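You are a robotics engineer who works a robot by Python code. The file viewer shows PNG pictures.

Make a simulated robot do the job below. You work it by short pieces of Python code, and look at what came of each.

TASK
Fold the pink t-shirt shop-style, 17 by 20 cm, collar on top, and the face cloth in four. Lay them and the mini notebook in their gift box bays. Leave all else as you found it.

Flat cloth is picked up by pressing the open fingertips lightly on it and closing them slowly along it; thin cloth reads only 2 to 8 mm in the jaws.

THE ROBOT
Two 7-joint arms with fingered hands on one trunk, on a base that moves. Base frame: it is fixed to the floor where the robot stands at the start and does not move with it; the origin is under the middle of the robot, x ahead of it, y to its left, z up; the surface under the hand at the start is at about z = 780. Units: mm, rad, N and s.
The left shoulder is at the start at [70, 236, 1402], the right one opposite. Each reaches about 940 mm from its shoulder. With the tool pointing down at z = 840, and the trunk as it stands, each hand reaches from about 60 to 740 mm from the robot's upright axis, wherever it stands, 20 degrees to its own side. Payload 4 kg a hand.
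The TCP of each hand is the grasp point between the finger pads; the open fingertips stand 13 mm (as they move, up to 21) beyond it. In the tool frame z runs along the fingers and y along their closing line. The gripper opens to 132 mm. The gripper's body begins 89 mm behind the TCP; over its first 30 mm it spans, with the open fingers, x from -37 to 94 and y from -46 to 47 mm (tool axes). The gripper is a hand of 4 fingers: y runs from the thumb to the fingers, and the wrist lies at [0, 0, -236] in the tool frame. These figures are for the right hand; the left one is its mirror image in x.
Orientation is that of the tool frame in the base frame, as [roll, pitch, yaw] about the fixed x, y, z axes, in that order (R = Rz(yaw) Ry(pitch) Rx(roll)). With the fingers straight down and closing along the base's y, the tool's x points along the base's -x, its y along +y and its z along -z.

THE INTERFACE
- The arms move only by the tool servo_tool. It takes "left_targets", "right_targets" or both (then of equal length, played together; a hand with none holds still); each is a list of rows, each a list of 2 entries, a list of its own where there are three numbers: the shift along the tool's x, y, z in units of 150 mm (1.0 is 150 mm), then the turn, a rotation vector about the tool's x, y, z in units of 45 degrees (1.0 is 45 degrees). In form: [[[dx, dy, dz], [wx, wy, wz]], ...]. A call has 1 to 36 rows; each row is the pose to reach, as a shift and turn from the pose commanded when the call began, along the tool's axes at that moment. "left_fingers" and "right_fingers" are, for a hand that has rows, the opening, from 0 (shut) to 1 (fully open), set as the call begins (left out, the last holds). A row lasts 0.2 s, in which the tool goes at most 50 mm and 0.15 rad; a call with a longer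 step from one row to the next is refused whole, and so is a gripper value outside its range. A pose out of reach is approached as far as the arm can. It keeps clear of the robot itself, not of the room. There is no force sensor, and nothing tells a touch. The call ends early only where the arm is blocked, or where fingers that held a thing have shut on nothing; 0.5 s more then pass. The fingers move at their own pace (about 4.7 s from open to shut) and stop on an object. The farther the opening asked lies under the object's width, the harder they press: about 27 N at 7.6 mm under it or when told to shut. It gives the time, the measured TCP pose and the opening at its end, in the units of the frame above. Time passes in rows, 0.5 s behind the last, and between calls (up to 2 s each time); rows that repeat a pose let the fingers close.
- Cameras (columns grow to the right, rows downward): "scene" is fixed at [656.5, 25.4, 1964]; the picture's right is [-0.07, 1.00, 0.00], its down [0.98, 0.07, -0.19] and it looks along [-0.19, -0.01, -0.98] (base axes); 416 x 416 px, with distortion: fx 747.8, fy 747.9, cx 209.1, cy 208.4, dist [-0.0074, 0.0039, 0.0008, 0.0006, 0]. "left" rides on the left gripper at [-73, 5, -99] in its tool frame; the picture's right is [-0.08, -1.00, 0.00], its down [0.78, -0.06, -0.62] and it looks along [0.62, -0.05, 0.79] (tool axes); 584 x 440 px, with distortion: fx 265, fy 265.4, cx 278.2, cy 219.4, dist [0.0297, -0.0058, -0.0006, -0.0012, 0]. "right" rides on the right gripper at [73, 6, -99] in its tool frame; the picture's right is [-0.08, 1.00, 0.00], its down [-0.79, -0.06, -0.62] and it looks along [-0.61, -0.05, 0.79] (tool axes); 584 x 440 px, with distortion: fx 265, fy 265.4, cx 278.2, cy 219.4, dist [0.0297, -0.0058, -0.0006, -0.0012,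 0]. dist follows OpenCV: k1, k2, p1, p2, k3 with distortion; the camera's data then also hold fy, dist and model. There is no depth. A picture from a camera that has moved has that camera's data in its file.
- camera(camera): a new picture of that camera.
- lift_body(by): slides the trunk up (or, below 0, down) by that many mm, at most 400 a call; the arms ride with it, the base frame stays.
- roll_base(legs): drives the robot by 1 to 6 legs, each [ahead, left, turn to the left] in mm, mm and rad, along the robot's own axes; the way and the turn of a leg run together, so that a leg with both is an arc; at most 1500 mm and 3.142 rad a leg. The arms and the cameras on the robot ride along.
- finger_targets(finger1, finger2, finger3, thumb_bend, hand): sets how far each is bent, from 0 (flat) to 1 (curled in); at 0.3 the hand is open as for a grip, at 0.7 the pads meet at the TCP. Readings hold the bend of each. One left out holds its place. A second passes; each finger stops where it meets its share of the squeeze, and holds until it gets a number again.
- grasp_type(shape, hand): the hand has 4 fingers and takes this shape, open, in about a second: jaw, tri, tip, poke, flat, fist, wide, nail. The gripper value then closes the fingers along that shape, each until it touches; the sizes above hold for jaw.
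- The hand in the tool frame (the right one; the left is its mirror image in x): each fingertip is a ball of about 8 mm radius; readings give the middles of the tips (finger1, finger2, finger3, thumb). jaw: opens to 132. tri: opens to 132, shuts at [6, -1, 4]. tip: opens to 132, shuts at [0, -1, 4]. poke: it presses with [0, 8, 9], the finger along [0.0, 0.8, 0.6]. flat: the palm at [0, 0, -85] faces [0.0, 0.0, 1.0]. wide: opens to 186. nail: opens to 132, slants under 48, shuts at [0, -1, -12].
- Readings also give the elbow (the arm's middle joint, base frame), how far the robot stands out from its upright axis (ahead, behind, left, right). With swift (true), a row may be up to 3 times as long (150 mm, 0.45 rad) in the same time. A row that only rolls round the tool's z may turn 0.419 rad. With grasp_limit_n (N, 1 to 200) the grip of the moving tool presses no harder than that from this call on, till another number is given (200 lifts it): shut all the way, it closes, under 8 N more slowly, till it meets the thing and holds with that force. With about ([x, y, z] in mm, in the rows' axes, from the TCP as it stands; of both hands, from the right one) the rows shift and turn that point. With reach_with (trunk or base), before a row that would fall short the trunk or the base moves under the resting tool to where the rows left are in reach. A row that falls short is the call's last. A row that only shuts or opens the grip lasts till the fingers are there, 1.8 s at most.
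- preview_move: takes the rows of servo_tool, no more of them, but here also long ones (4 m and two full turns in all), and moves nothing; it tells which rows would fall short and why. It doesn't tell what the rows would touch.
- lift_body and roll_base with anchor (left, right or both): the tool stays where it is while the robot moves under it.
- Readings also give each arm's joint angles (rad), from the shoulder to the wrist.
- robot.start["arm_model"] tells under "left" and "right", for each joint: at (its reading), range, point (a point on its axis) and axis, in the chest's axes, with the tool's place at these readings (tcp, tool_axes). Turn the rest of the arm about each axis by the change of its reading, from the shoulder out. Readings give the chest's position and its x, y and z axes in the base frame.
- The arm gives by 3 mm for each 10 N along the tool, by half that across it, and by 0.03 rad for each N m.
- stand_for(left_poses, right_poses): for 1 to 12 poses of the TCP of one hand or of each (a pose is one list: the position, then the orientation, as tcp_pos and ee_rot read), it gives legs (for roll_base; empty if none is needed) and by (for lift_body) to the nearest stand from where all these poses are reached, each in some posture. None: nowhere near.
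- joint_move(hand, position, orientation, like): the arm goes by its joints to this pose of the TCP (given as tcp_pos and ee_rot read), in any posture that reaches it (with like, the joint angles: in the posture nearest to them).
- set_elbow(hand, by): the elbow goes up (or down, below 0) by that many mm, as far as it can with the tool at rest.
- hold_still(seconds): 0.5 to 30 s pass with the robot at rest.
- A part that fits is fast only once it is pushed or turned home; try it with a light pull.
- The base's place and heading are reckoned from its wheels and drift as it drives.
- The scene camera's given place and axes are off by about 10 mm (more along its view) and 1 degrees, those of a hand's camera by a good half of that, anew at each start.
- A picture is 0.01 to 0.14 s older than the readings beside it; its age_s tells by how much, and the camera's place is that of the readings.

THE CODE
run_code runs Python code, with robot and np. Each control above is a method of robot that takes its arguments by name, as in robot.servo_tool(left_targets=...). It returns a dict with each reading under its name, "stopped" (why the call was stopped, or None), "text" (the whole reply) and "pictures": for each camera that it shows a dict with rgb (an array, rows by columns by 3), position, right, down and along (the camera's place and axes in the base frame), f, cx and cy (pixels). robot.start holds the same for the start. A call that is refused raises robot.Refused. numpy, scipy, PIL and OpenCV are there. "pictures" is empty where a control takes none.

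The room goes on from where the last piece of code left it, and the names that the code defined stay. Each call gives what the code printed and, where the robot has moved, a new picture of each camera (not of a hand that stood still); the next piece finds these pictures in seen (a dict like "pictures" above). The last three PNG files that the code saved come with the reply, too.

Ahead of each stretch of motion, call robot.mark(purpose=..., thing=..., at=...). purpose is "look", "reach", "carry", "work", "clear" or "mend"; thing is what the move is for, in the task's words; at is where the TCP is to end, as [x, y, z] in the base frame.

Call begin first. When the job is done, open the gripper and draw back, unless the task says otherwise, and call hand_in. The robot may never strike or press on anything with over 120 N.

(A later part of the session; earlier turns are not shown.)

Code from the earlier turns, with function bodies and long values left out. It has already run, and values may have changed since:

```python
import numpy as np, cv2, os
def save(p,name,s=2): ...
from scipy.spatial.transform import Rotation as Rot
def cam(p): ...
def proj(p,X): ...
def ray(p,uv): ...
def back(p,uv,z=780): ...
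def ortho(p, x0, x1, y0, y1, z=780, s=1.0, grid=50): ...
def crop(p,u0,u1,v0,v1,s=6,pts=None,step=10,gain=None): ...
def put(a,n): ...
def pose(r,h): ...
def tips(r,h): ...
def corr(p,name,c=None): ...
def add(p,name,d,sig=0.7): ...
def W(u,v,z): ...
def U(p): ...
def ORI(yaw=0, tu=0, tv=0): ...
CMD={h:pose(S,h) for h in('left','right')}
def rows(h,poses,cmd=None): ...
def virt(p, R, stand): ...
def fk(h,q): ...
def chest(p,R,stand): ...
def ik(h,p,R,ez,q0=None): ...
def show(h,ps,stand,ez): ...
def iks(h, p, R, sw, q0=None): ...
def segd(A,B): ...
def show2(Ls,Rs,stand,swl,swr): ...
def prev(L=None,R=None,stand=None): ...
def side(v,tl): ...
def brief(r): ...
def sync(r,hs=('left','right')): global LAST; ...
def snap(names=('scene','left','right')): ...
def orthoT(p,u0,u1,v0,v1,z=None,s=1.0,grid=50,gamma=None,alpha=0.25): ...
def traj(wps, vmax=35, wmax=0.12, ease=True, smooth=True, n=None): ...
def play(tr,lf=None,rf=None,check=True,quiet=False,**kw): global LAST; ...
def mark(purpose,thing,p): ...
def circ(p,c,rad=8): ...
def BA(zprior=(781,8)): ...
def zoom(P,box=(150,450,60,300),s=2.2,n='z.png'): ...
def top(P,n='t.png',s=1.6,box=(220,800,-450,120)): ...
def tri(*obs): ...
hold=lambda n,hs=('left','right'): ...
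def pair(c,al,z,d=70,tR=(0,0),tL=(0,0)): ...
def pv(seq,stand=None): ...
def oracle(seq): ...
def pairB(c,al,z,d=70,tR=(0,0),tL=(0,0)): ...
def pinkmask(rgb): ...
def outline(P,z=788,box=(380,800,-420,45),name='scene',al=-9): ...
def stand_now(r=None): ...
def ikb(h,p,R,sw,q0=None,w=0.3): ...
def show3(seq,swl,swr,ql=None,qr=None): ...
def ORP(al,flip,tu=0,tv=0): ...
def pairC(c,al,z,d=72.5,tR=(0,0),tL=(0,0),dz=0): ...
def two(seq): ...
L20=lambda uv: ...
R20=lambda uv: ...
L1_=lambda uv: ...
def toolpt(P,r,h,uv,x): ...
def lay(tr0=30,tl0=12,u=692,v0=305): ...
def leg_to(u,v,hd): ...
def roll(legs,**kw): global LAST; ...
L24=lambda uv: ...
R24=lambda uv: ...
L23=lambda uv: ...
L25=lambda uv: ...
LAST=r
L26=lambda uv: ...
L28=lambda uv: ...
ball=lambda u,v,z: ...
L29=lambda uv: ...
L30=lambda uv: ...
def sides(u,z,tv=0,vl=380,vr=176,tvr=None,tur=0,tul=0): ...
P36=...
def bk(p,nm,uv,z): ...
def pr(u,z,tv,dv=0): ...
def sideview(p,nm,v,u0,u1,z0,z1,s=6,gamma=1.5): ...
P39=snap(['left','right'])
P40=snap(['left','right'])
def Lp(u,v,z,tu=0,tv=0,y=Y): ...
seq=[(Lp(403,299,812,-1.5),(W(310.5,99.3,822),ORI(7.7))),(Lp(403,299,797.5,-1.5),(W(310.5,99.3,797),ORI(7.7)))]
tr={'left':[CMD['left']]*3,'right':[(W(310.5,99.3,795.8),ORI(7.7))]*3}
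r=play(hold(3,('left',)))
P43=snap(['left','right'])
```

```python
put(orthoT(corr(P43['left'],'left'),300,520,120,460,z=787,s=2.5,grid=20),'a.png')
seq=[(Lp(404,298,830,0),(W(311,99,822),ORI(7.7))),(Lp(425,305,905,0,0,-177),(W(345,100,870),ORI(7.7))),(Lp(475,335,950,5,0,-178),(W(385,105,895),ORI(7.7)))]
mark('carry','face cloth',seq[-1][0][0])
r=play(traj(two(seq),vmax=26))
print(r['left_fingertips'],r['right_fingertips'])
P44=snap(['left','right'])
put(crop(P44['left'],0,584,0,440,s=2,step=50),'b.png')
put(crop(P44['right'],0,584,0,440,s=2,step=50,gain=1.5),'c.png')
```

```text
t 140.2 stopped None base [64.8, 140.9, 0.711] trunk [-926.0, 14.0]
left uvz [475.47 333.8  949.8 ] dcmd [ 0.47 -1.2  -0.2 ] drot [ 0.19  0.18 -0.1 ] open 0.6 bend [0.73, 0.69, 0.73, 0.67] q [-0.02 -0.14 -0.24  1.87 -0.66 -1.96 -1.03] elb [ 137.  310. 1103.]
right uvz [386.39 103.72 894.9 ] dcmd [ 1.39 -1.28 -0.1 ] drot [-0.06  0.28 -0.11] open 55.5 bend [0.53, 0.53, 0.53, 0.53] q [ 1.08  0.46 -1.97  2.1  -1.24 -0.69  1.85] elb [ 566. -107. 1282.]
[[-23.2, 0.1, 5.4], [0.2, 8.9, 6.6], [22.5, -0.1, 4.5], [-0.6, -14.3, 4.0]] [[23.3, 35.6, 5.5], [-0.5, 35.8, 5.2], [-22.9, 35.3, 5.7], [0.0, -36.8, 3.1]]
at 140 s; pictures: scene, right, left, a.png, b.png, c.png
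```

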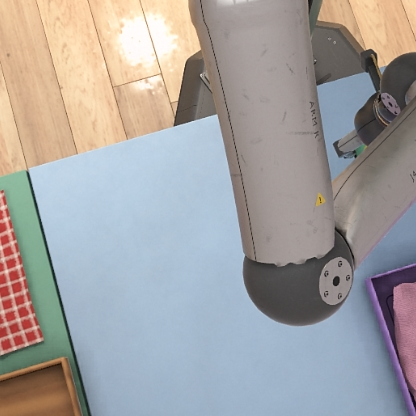

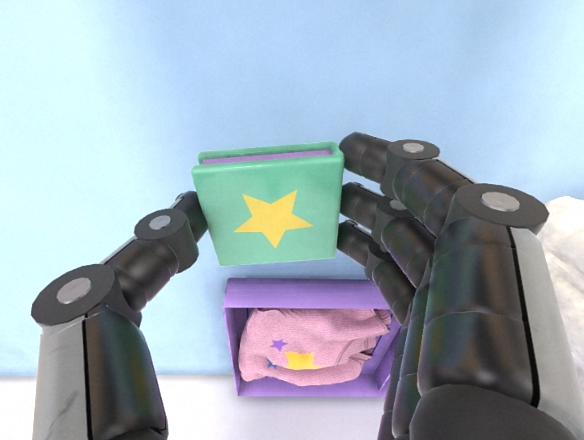

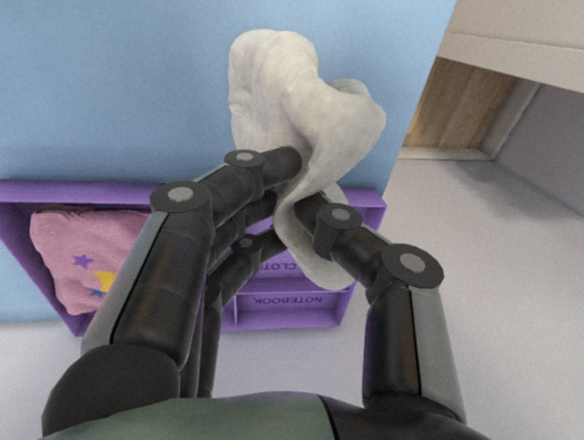

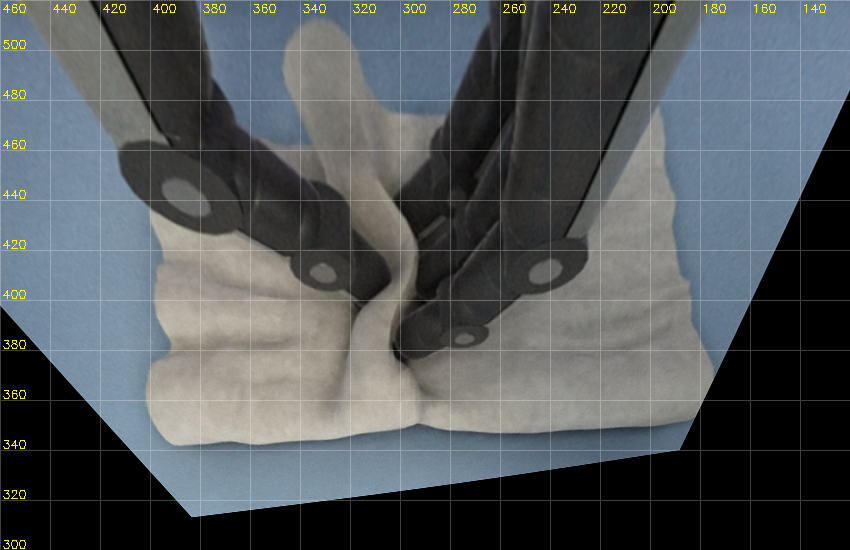

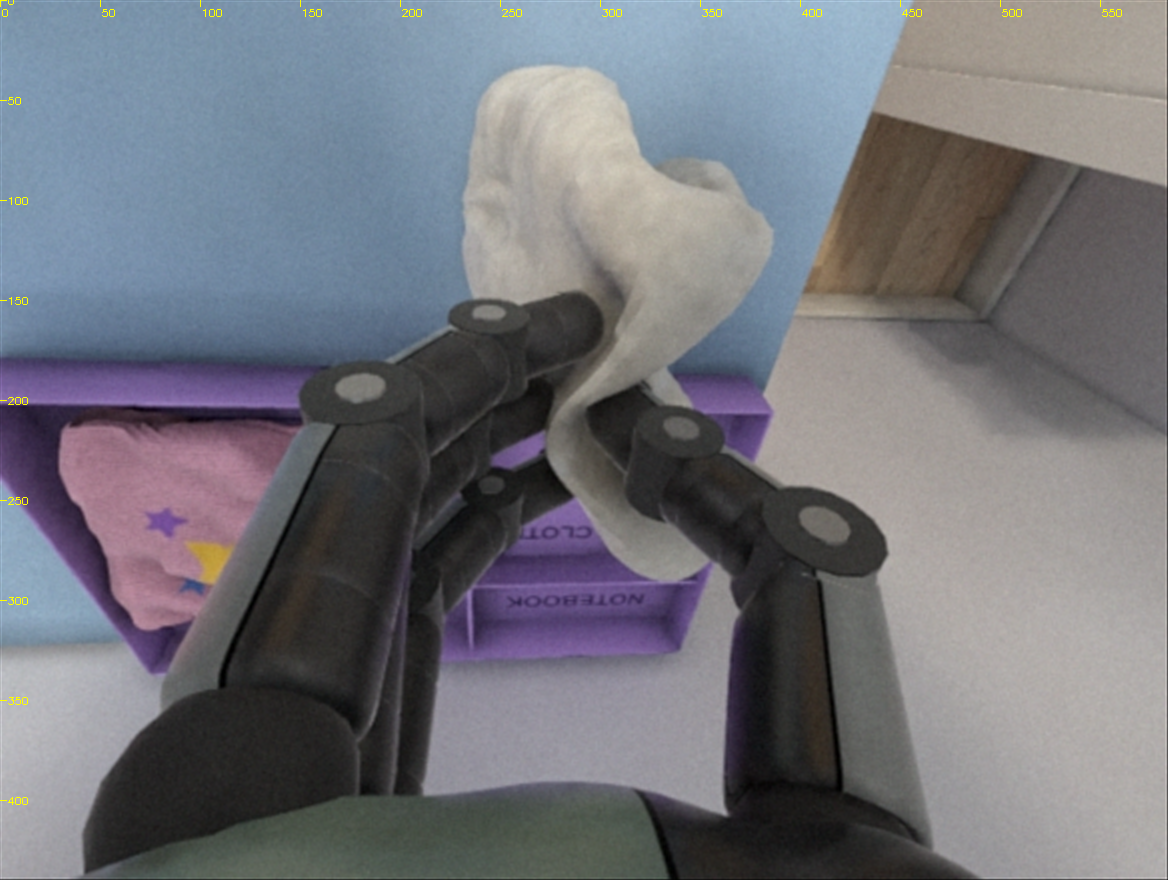

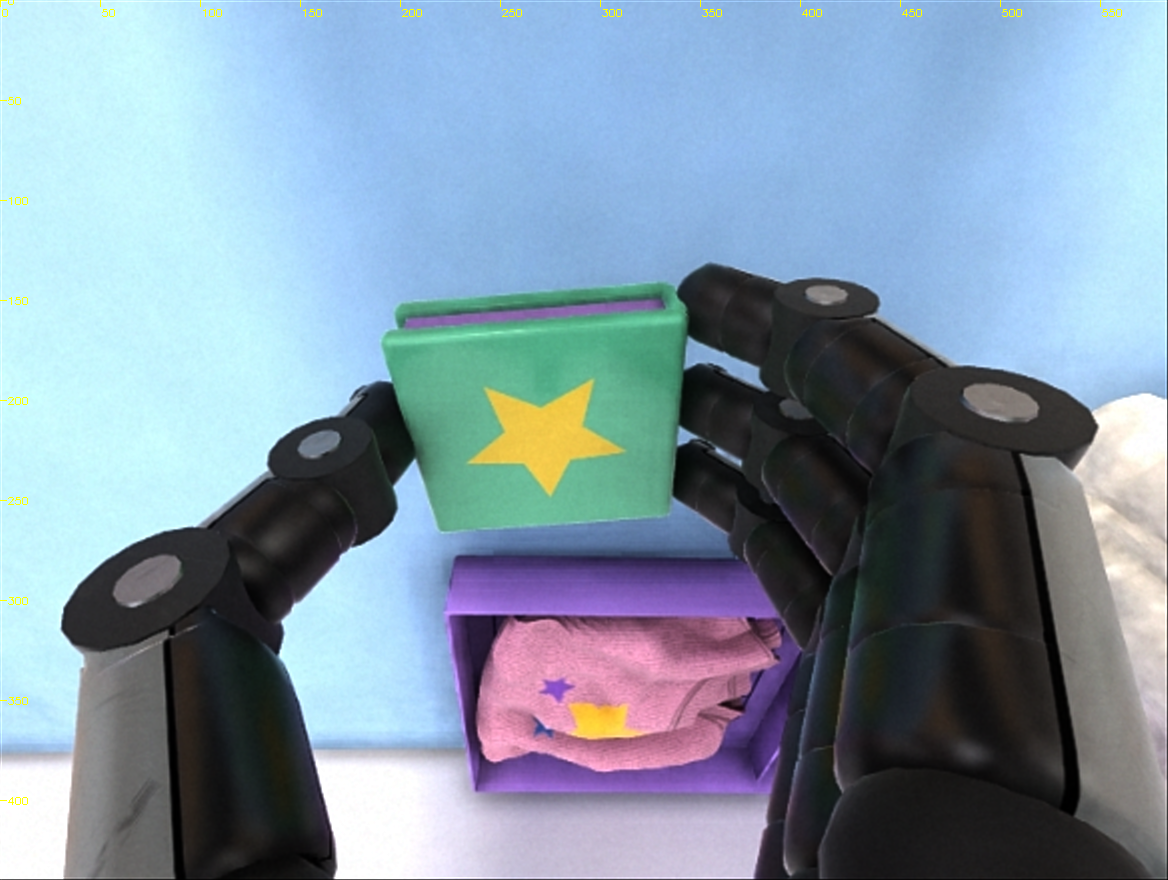

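```python
mark('work','face cloth',CMD['left'][0])
r=robot.finger_targets(finger1=0.68,finger3=0.68,hand='left'); LAST=r; brief(r)
print(r['left_fingertips'])
P45=snap(['left','right'])
put(crop(P45['left'],0,584,0,440,s=2,step=50),'a.png')
```

```text
t 142.5 stopped None base [64.8, 140.9, 0.711] trunk [-926.0, 14.0]
left uvz [475.23 334.   949.3 ] dcmd [ 0.23 -1.   -0.7 ] drot [ 0.19  0.18 -0.22] open 18.3 bend [0.68, 0.68, 0.68, 0.67] q [-0.02 -0.14 -0.24  1.87 -0.66 -1.95 -1.03] elb [ 137.  310. 1103.]
right uvz [386.22 103.57 894.7 ] dcmd [ 1.22 -1.43 -0.3 ] drot [-0.05  0.17 -0.11] open 55.5 bend [0.53, 0.53, 0.53, 0.53] q [ 1.08  0.46 -1.97  2.1  -1.24 -0.69  1.85] elb [ 566. -106. 1282.]
[[-23.3, 11.1, 4.4], [0.5, 10.1, 6.6], [23.1, 10.9, 5.1], [0.1, -13.3, 2.5]]
at 143 s; pictures: scene, left, a.png
```

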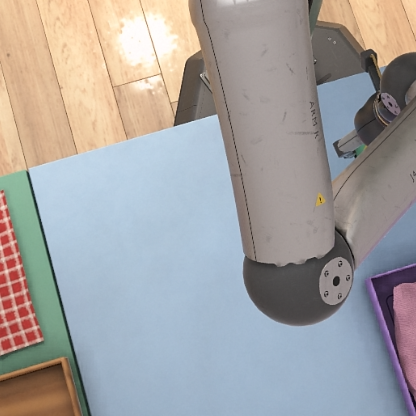

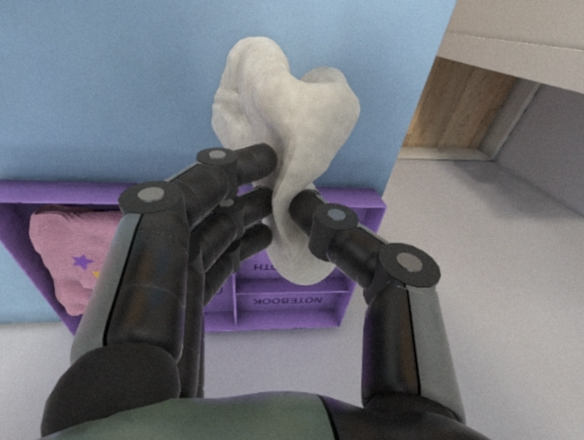

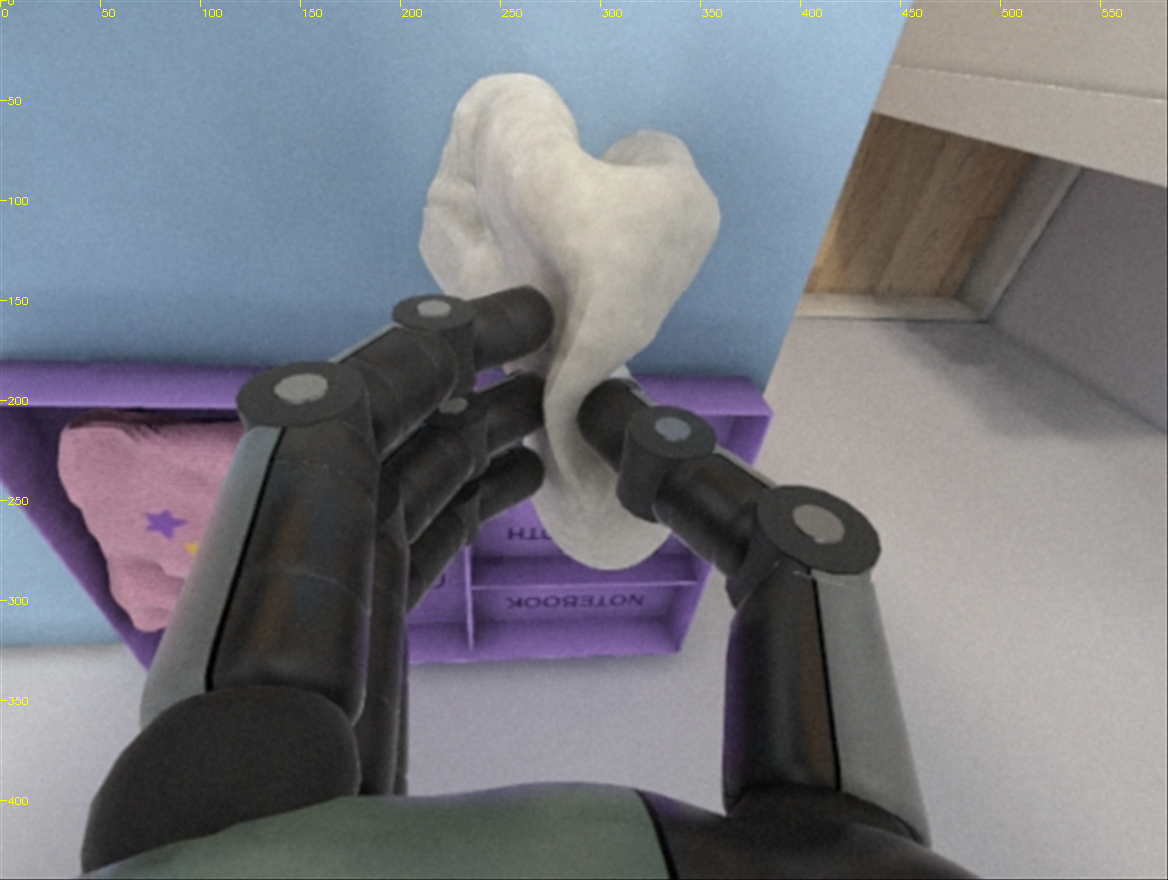

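```python
put(crop(P45['left'],200,400,170,345,s=6,step=10),'a.png')
for nm,uv,z in [('rim near-left',(386,206),821),('rim near mid',(100,202),821),('rim far-left',(340,325),821),('rim far mid',(237,330),821),('div/wall',(347,291),813),('div/div',(236,293.5),813),('div far',(236,324),813)]:
    print(nm,bk(P45['left'],'left',uv,z))
```

```text
rim near-left [557.1 474.8 821. ]
rim near mid [566.5 175.4 821. ]
rim far-left [804.9 485.2 821. ]
rim far mid [812.8 312.1 821. ]
div/wall [722.6 477.3 813. ]
div/div [727.2 309.1 813. ]
div far [808.5 310.1 813. ]
at 143 s; pictures: a.png
```

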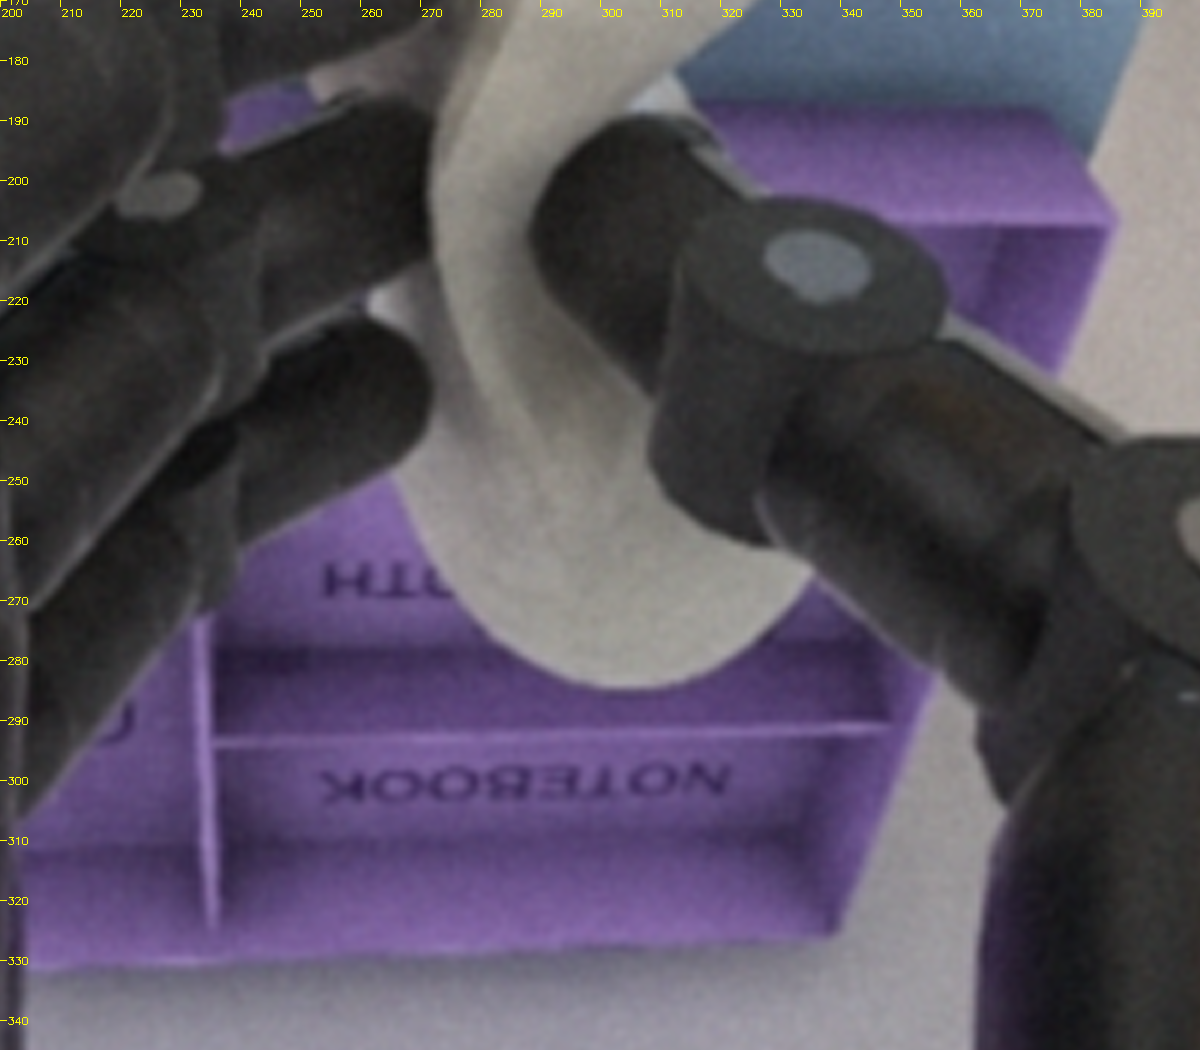

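```python
Y=-178.2
def Lp(u,v,z,tu=0,tv=0,y=None): return (W(u,v,z),ORI(Y if y is None else y,tu,tv))
seq=[Lp(520,362,970,11),Lp(600,405,972,22),Lp(640,422,955,28),Lp(641,425,925,28)]
mark('carry','face cloth',seq[-1][0])
r=play(traj({'left':seq},vmax=26))
if r:
    print(r['left_fingertips'])
    P46=snap(['left','right'])
    put(crop(P46['left'],0,584,0,440,s=2,step=50),'a.png')
```

```text
t 145.9 stopped None base [64.8, 140.9, 0.711] trunk [-926.0, 14.0]
left uvz [641.87 424.91 924.2 ] dcmd [ 0.87 -0.09 -0.8 ] drot [ 0.18 -0.07  0.13] open 18.0 bend [0.68, 0.68, 0.68, 0.67] q [ 0.63  0.02 -0.71  1.08 -0.58 -1.71 -0.74] elb [ 309.  421. 1180.]
right uvz [386.26 103.66 894.7 ] dcmd [ 1.26 -1.34 -0.3 ] drot [-0.06  0.28 -0.11] open 55.5 bend [0.53, 0.53, 0.53, 0.53] q [ 1.08  0.45 -1.97  2.1  -1.24 -0.69  1.85] elb [ 566. -106. 1282.]
[[-23.3, 11.1, 4.4], [0.5, 10.1, 6.6], [23.1, 10.9, 5.1], [-0.6, -12.3, 3.0]]
at 146 s; pictures: scene, left, a.png
```

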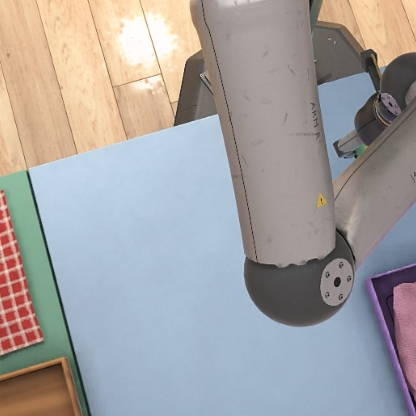

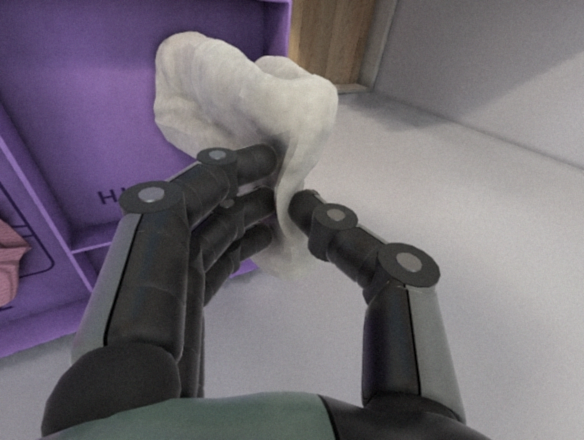

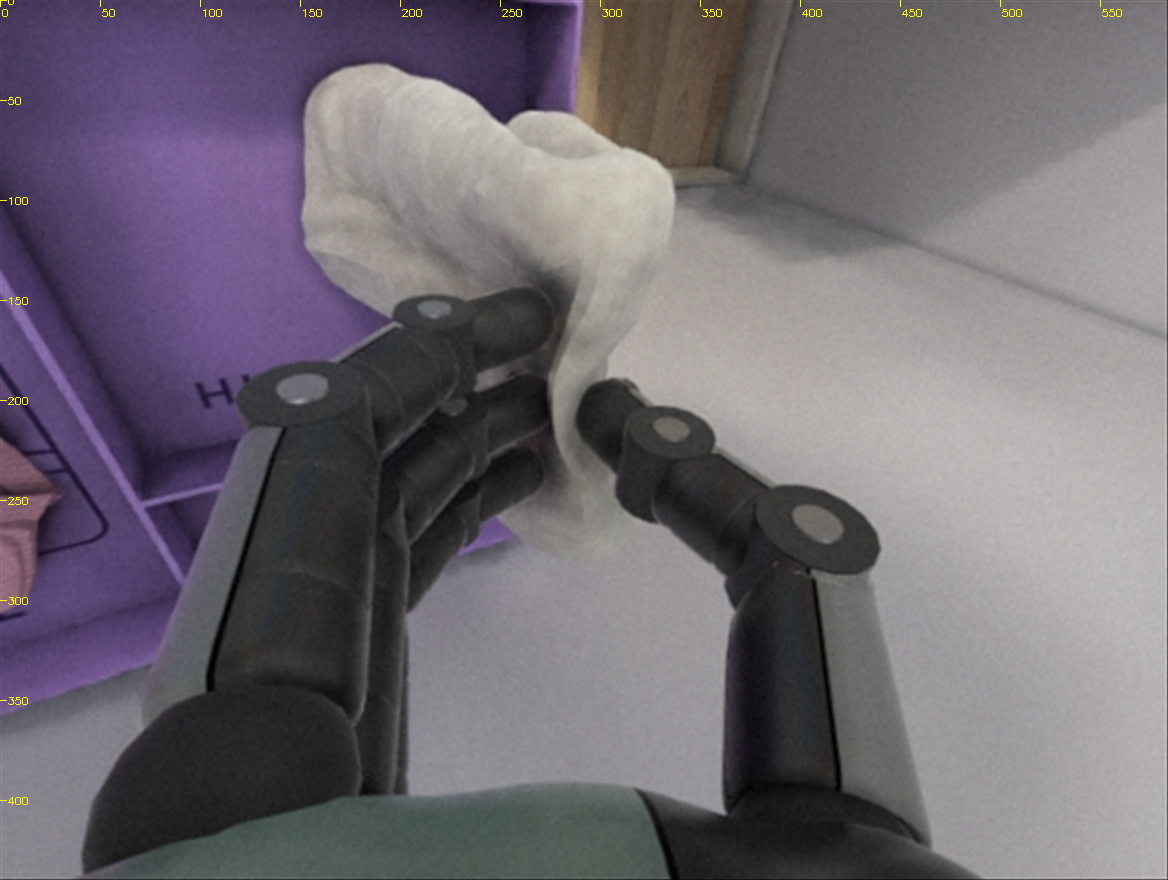

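```python
for z in (792,802):
    print(z,[bk(P46['left'],'left',uv,z).tolist() for uv in [(187,33),(153,55),(152,110),(165,140),(195,158)]])
for z in (822,835): print(z,[bk(P46['left'],'left',uv,z).tolist() for uv in [(270,56),(255,62),(295,62)]])
print('bay',[bk(P46['left'],'left',uv,z).tolist() for uv,z in [((290,1),821),((289,50),821),((262,50),782.5),((71,251),813),((0,138),813)]])
```

```text
792 [[584.9, 416.5, 792.0], [598.5, 393.2, 792.0], [633.1, 386.3, 792.0], [656.2, 391.7, 792.0], [674.3, 413.6, 792.0]]
802 [[584.0, 414.2, 802.0], [597.0, 391.9, 802.0], [630.0, 385.4, 802.0], [652.0, 390.6, 802.0], [669.3, 411.5, 802.0]]
822 [[591.0, 464.2, 822.0], [594.9, 453.1, 822.0], [593.8, 484.9, 822.0]]
835 [[589.2, 457.5, 835.0], [592.8, 447.2, 835.0], [591.9, 476.8, 835.0]]
bay [[561.1, 476.0, 821.0], [586.9, 479.3, 821.0], [592.6, 476.9, 782.5], [730.1, 309.3, 813.0], [639.6, 304.9, 813.0]]
at 146 s; pictures: none, as the robot has not moved
```

```python
seq=[Lp(641,455,923,28),Lp(641,469,916,28),Lp(641,464,906,28),Lp(641,436,897,28),Lp(641,402,878,28)]
mark('work','face cloth',seq[-1][0])
r=play(traj({'left':seq},vmax=16))
if r:
    print(r['left_fingertips'])
    P47=snap(['left'])
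    put(crop(P47['left'],0,584,0,440,s=2,step=50),'a.png')
```

```text
t 148.9 stopped None base [64.8, 140.9, 0.711] trunk [-926.0, 14.0]
left uvz [641.54 401.35 877.8 ] dcmd [ 0.54 -0.65 -0.2 ] drot [ 0.29 -0.06  0.13] open 18.0 bend [0.68, 0.68, 0.68, 0.67] q [ 0.67 -0.02 -0.85  0.91 -0.51 -1.57 -0.7 ] elb [ 321.  406. 1186.]
right uvz [386.41 103.5  894.7 ] dcmd [ 1.41 -1.5  -0.3 ] drot [-0.05  0.17 -0.11] open 55.5 bend [0.53, 0.53, 0.53, 0.53] q [ 1.08  0.45 -1.97  2.1  -1.24 -0.69  1.85] elb [ 566. -106. 1282.]
[[-23.3, 11.1, 4.4], [0.5, 10.1, 6.6], [23.1, 10.9, 5.1], [-0.6, -12.3, 3.0]]
at 149 s; pictures: scene, left, a.png
```

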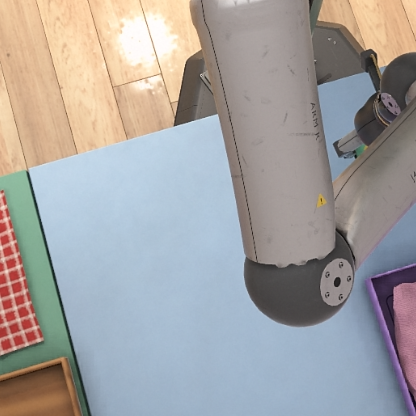

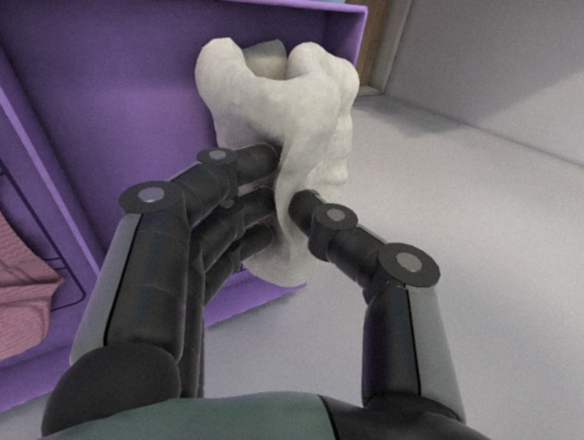

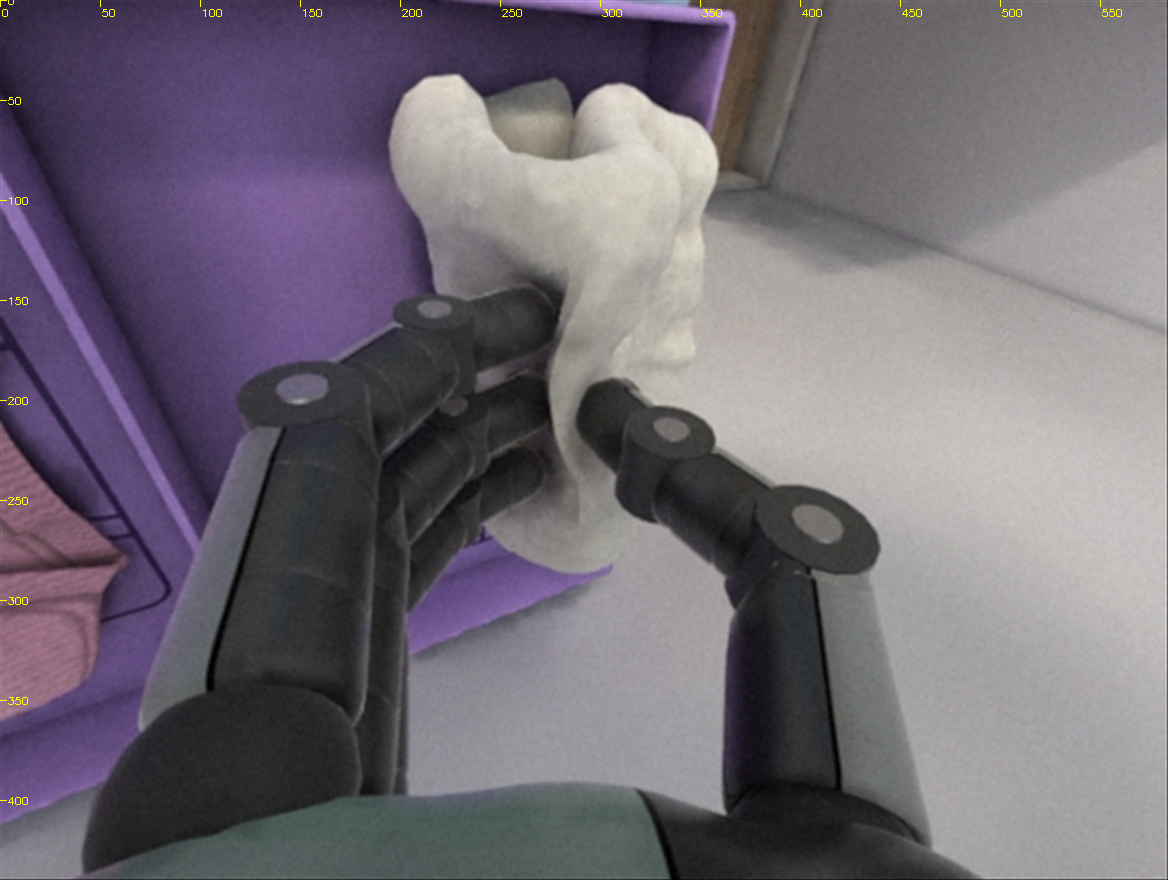

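```python
print('bottom corner',[bk(P47['left'],'left',uv,z).tolist() for uv,z in [((277,39),788),((285,52),792),((243,48),788)]])
print('top',[bk(P47['left'],'left',uv,z).tolist() for uv,z in [((358,80),826),((351,130),826),((346,178),826),((308,42),822)]])
print('belly',[bk(P47['left'],'left',uv,z).tolist() for uv,z in [((196,70),805),((222,37),805)]])
```

```text
bottom corner [[579.9, 438.3, 788.0], [585.9, 442.7, 792.0], [585.7, 415.7, 788.0]]
top [[594.3, 478.1, 826.0], [626.3, 484.2, 826.0], [667.0, 493.8, 826.0], [577.1, 439.0, 822.0]]
belly [[594.9, 382.4, 805.0], [579.6, 397.0, 805.0]]
at 149 s; pictures: none, as the robot has not moved
```

```python
seq=[Lp(641,374,852,26),Lp(641,355,826,17),Lp(641,349,813,8)]
mark('work','face cloth',seq[-1][0])
r=play(traj({'left':seq},vmax=16))
if r:
    print(r['left_fingertips'])
    P48=snap(['left'])
    put(crop(P48['left'],0,584,0,440,s=2,step=50),'a.png')
    put(orthoT(corr(P48['left'],'left'),540,760,280,500,z=797,s=4,grid=20),'b.png')
```

```text
t 151.1 stopped None base [64.8, 140.9, 0.711] trunk [-926.0, 14.0]
left uvz [642.22 348.39 813.3 ] dcmd [ 1.22 -0.61  0.3 ] drot [ 0.06  0.08 -0.07] open 17.4 bend [0.68, 0.68, 0.68, 0.68] q [ 0.64 -0.1  -0.64  0.69 -0.55 -1.26 -0.8 ] elb [ 324.  385. 1186.]
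right uvz [386.1  103.51 894.7 ] dcmd [ 1.1  -1.49 -0.3 ] drot [-0.05  0.17 -0.11] open 55.5 bend [0.53, 0.53, 0.53, 0.53] q [ 1.08  0.45 -1.97  2.1  -1.24 -0.69  1.85] elb [ 566. -106. 1282.]
[[-22.6, 11.9, 4.2], [0.6, 11.1, 7.6], [23.1, 10.9, 5.1], [1.0, -11.1, 1.7]]
at 151 s; pictures: scene, left, a.png, b.png
```

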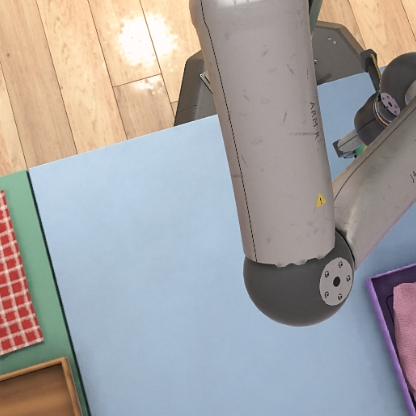

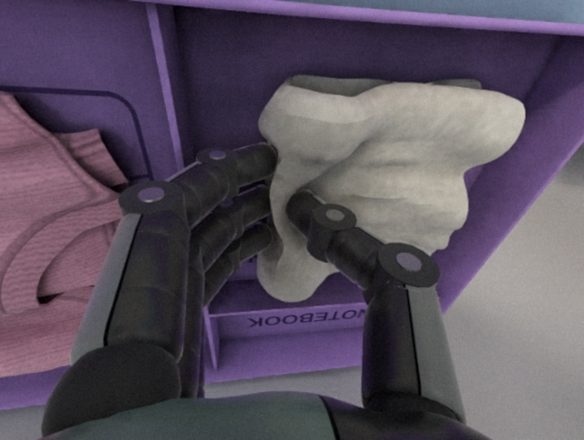

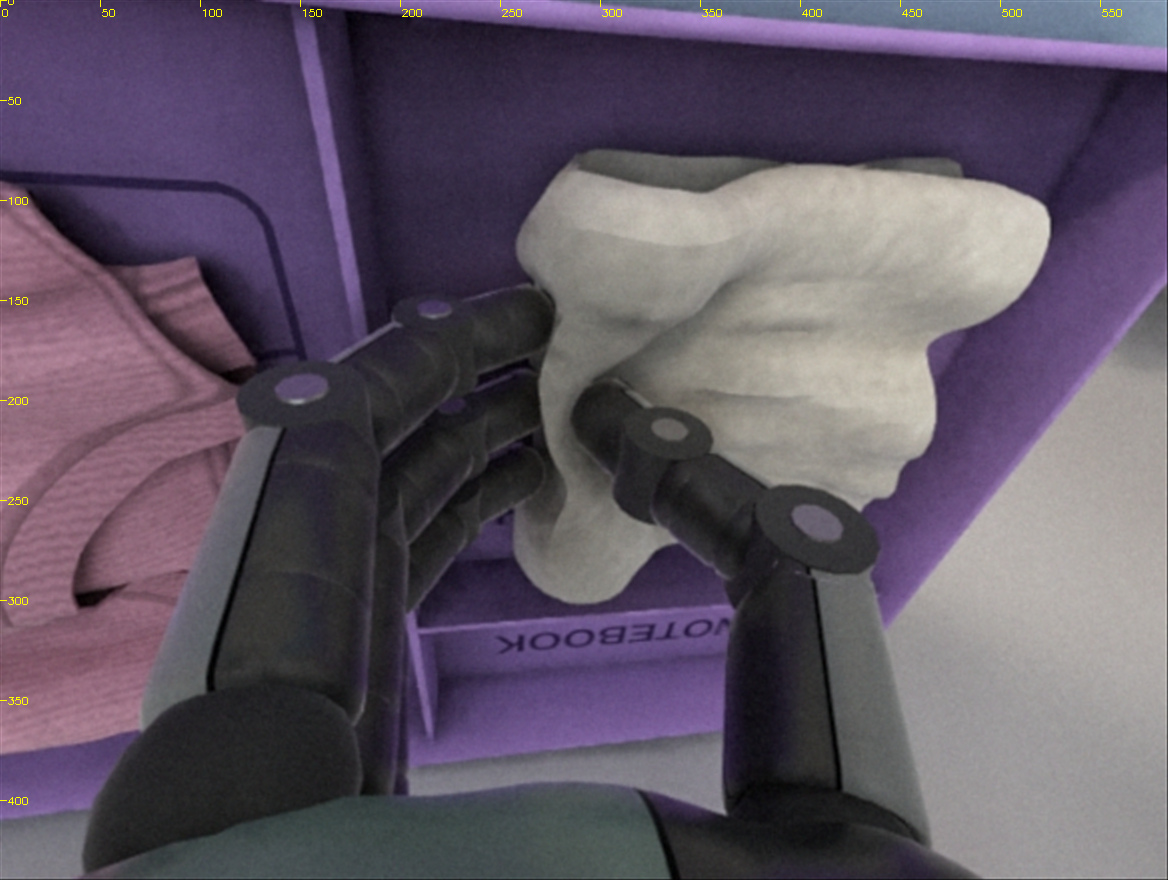

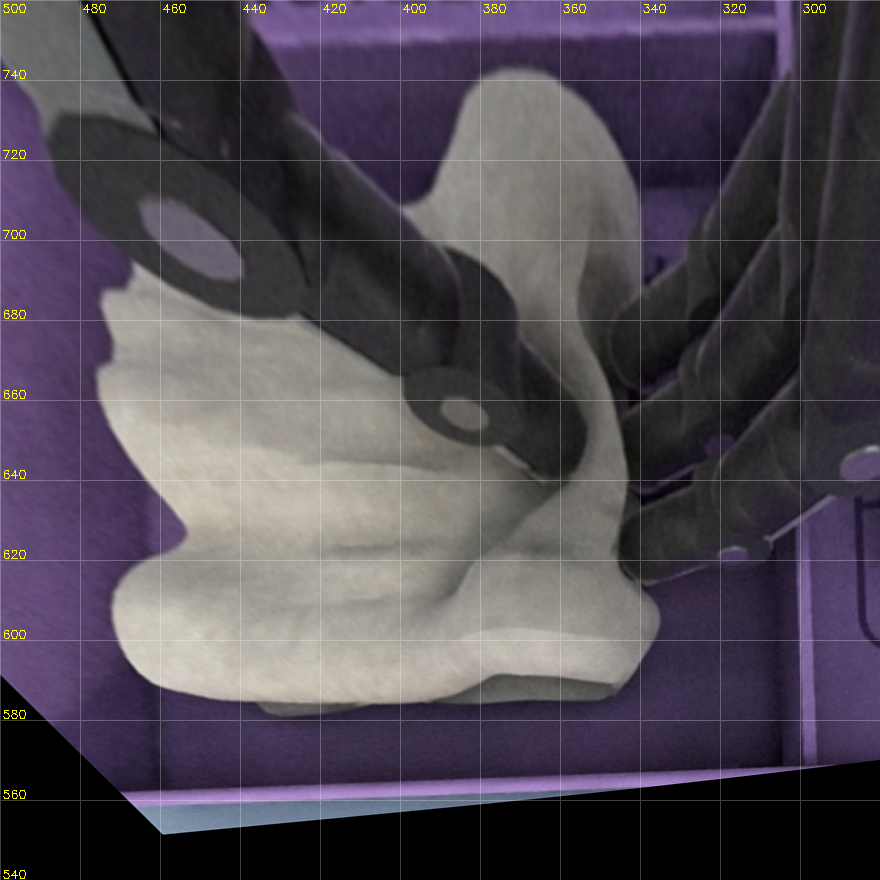

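```python
mark('clear','face cloth',W(641,345,875))
r=play(traj({'left':[Lp(641,339,816,-5)]},n=6),lf=0.23)
r=play(traj({'left':[Lp(641,337,835,-5),Lp(641,360,880,-3)]},vmax=16))
P49=snap(['left'])
put(crop(P49['left'],0,584,0,440,s=2,step=50),'a.png')
put(orthoT(corr(P49['left'],'left'),540,760,280,500,z=797,s=4,grid=20),'b.png')
```

```text
t 152.8 stopped None base [64.8, 140.9, 0.711] trunk [-926.0, 14.0]
left uvz [641.94 338.47 815.3 ] dcmd [ 0.94 -0.53 -0.7 ] drot [ 0.32  0.02 -0.08] open 31.0 bend [0.61, 0.61, 0.61, 0.6] q [ 0.63 -0.09 -0.4   0.66 -0.71 -1.2  -0.85] elb [ 322.  392. 1186.]
right uvz [386.29 103.76 894.7 ] dcmd [ 1.29 -1.24 -0.3 ] drot [-0.05  0.17 -0.11] open 55.5 bend [0.53, 0.53, 0.53, 0.53] q [ 1.08  0.45 -1.97  2.1  -1.24 -0.69  1.85] elb [ 566. -106. 1282.]
t 154.7 stopped None base [64.8, 140.9, 0.711] trunk [-926.0, 14.0]
left uvz [641.95 359.16 879.4 ] dcmd [ 0.95 -0.84 -0.6 ] drot [ 0.22 -0.09 -0.08] open 30.4 bend [0.61, 0.61, 0.61, 0.61] q [ 0.58 -0.1  -0.23  0.92 -0.94 -1.45 -0.72] elb [ 309.  392. 1175.]
right uvz [386.45 103.59 894.7 ] dcmd [ 1.45 -1.41 -0.3 ] drot [-0.06  0.28 -0.11] open 55.5 bend [0.53, 0.53, 0.53, 0.53] q [ 1.08  0.45 -1.97  2.1  -1.24 -0.69  1.85] elb [ 566. -106. 1282.]
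at 155 s; pictures: scene, left, a.png, b.png
```

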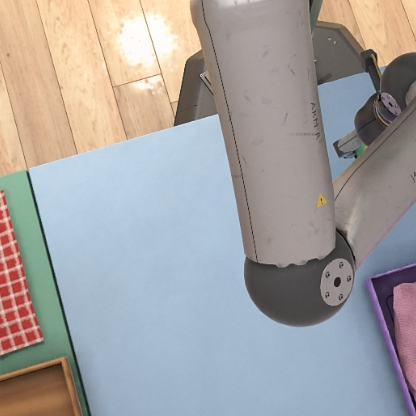

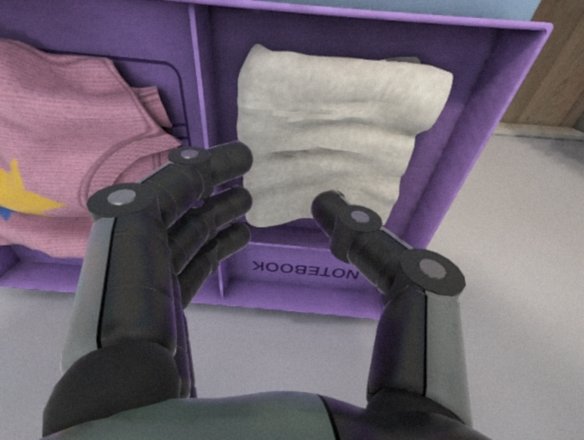

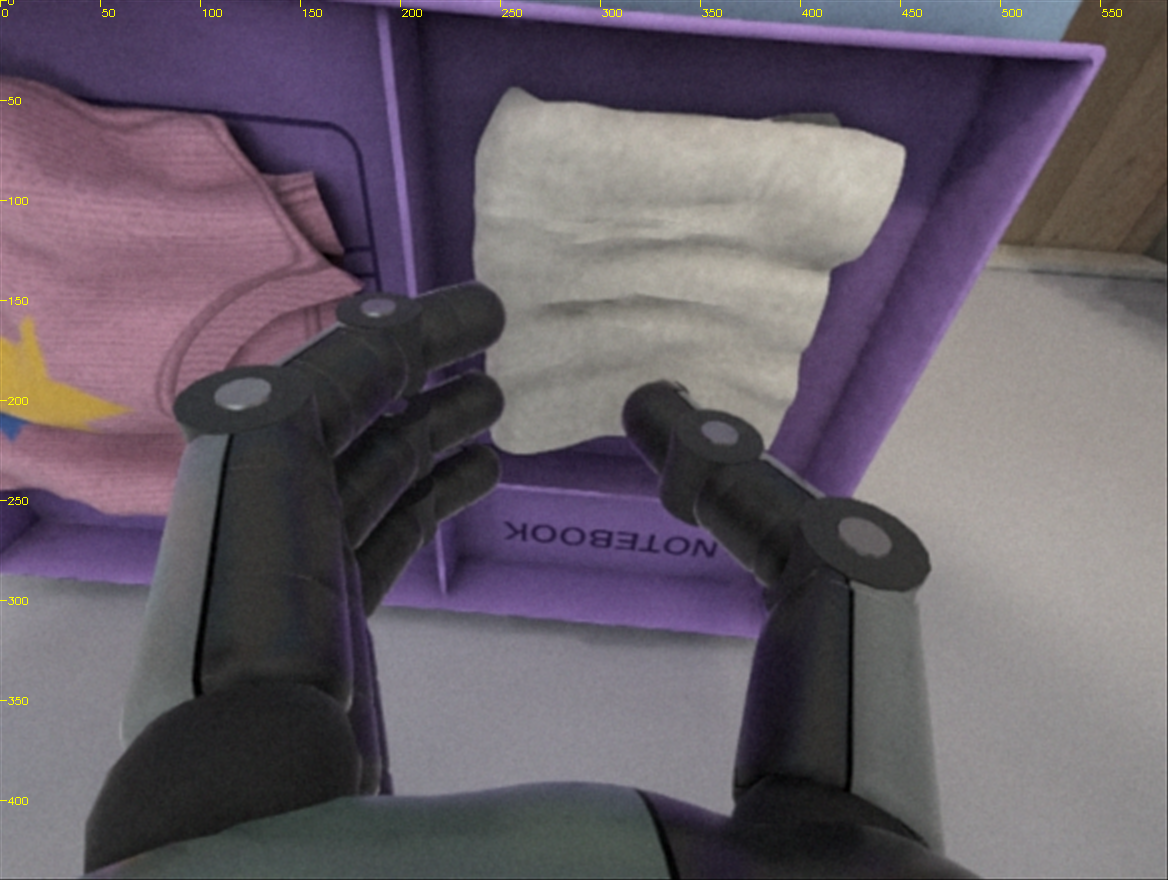

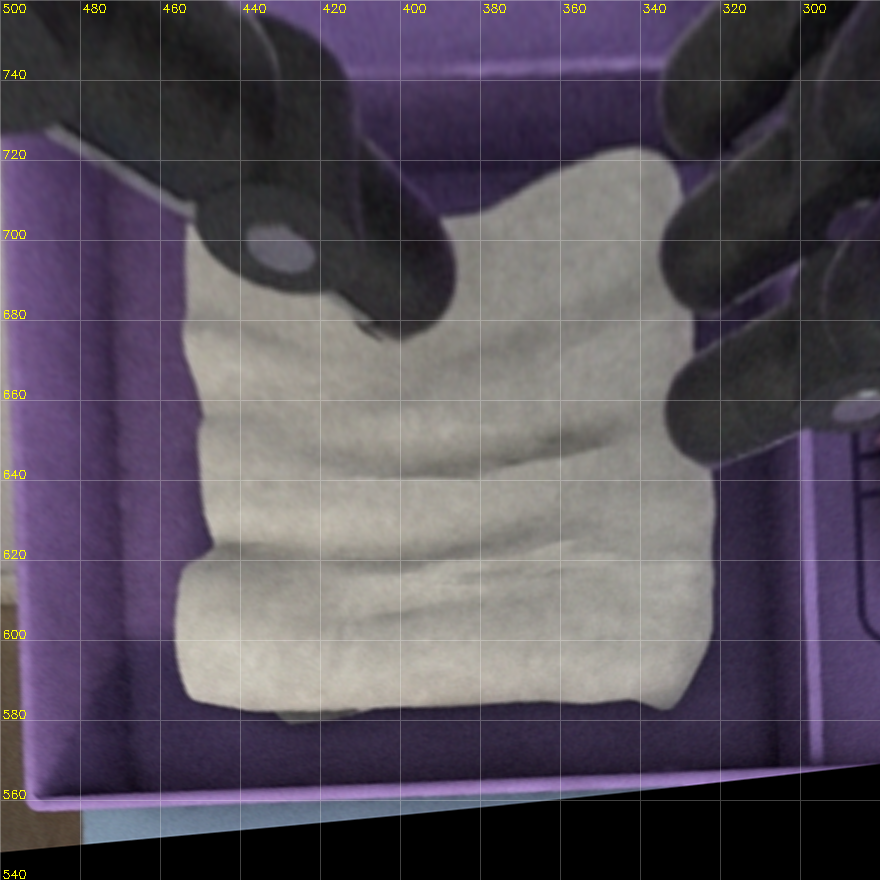

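```python
print('knob',tri((P36['left'],'left',(540,370)),(P40['left'],'left',(552,341)),(P39['left'],'left',(485,362))))
print('cabinet foot',bk(P45['left'],'left',(495,161),0),bk(P45['left'],'left',(400,158),0))
RY=1.8
def Rp(u,v,z,tu=0,tv=0): return (W(u,v,z),ORI(RY,tu,tv))
def ride(pose_,st):
    # where a pose goes when the robot moves to the stand st
    u0,v0,h0,_=stand_now(); Rz=Rot.from_euler('z',st[2]-h0,degrees=True).as_matrix()
    return (W(st[0],st[1],0)+Rz@(pose_[0]-W(u0,v0,0))+np.array([0,0,st[3]]),Rz@pose_[1])
Lpark=Lp(530,420,950,0,-10)
for st in [(110,100,40,-100),(110,100,45,-80),(125,95,40,-80),(125,95,45,-60),(125,95,50,-40),(135,90,50,-20),(135,90,55,0),(150,85,50,0),(150,85,45,-30),(150,85,35,-80)]:
    L=ride(Lpark,st); R0_=ride(CMD['right'],st)
    print(st,np.round(U(L[0])),np.round(U(R0_[0])),oracle([(L,Rp(560,310,880),st),(L,Rp(740,385,870),st),(L,Rp(771,392,845),st),(L,Rp(771,392,797),st)]))
```

```text
knob (array([335.75, 363.61, 897.16]), np.float64(64.0))
cabinet foot [ 842.8 1469.3    0. ] [ 855.7 1006.1    0. ]
(110, 100, 40, -100) [401. 534. 850.] [371. 188. 795.] (43.0, ['right hand would fall short: row 4 (row 4: joint 3 at its end (1 is at the shoulder); short by 23.0 mm and 0.0 rad; another postur'])
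(110, 100, 45, -80) [362. 558. 870.] [362. 211. 815.] (0, [])
(125, 95, 40, -80) [416. 529. 870.] [386. 183. 815.] (45.0, ['right hand would fall short: row 4 (row 4: joint 3 at its end (1 is at the shoulder); short by 25.0 mm and 0.0 rad; another postur'])
(125, 95, 45, -60) [377. 553. 890.] [377. 206. 835.] (0, [])
(125, 95, 50, -40) [336. 573. 910.] [366. 227. 855.] (0, [])
(135, 90, 50, -20) [346. 568. 930.] [376. 222. 875.] (0, [])
(135, 90, 55, 0) [304. 584. 950.] [364. 243. 895.] (0, [])
(150, 85, 50, 0) [361. 563. 950.] [391. 217. 895.] (0, [])
(150, 85, 45, -30) [402. 543. 920.] [402. 196. 865.] (30.0, ['right hand would fall short: row 4 (row 4: joint 3 at its end (1 is at the shoulder); short by 10.0 mm and 0.0 rad; another postur'])
(150, 85, 35, -80) [478. 492. 870.] [417. 150. 815.] (46.0, ['right hand would fall short: row 3, 4 (row 3: joint 3 at its end (1 is at the shoulder); short by 6.0 mm and 0.0 rad; another post'])
at 155 s; pictures: scene
```

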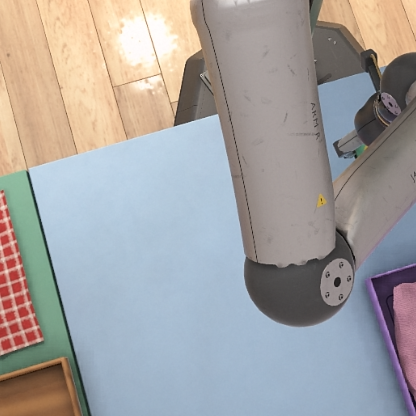

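```python
st=(140,88,54,0)
L=ride(CMD['left'],st)
o=oracle([(L,Rp(560,310,890),st),(L,Rp(740,385,875),st),(L,Rp(775,395,845),st),(L,Rp(775,395,795),st)]); print(o)
if o[0]==0:
    mark('carry','mini notebook',W(765,390,862))
    r=roll([leg_to(140,88,54)])
    print(U(CMD['right'][0]),U(CMD['left'][0]))
    if not r['stopped']:
        seq=[(W(560,315,895),ORI(22)),Rp(720,378,878),Rp(765,390,862)]
        r=play(traj({'right':seq},vmax=38))
        P50=snap(['right','left'])
        put(crop(P50['right'],0,584,0,440,s=2,step=50,gain=1.3),'a.png')
        put(orthoT(corr(P50['right'],'right'),620,860,260,520,z=813,s=4,grid=20),'b.png')
```

```text
(0, [])
t 156.8 stopped None base [102.7, 130.8, 1.341] trunk [-926.0, 14.0]
left uvz [427.53 601.07 879.2 ] dcmd [0. 0. 0.] drot [0. 0. 0.] open 30.4 bend [0.61, 0.61, 0.61, 0.61] q [ 0.58 -0.1  -0.23  0.91 -0.94 -1.45 -0.72] elb [ 138.  434. 1175.]
right uvz [368.4  244.41 894.7 ] dcmd [0. 0. 0.] drot [0. 0. 0.] open 55.5 bend [0.53, 0.53, 0.53, 0.53] q [ 1.08  0.45 -1.97  2.1  -1.24 -0.69  1.85] elb [ 638.  179. 1282.]
(np.float64(141.85208411051067), np.float64(86.79813496558899), np.float64(56.43364032704339), 44.200000000000045)
[368.4  244.41 894.7 ] [427.53 601.07 879.2 ]
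t 160.1 stopped None base [102.8, 130.8, 1.341] trunk [-926.0, 14.0]
left uvz [427.62 601.04 879.3 ] dcmd [ 0.09 -0.03  0.1 ] drot [0. 0. 0.] open 30.4 bend [0.61, 0.61, 0.61, 0.61] q [ 0.58 -0.1  -0.23  0.92 -0.94 -1.46 -0.72] elb [ 137.  434. 1174.]
right uvz [765.47 390.04 861.8 ] dcmd [ 0.47  0.04 -0.2 ] drot [0.09 0.12 0.01] open 55.8 bend [0.54, 0.54, 0.54, 0.53] q [ 1.19  0.57 -1.82  0.87 -1.02  0.03  1.3 ] elb [ 669.  163. 1325.]
at 160 s; pictures: scene, right, left, a.png, b.png
```

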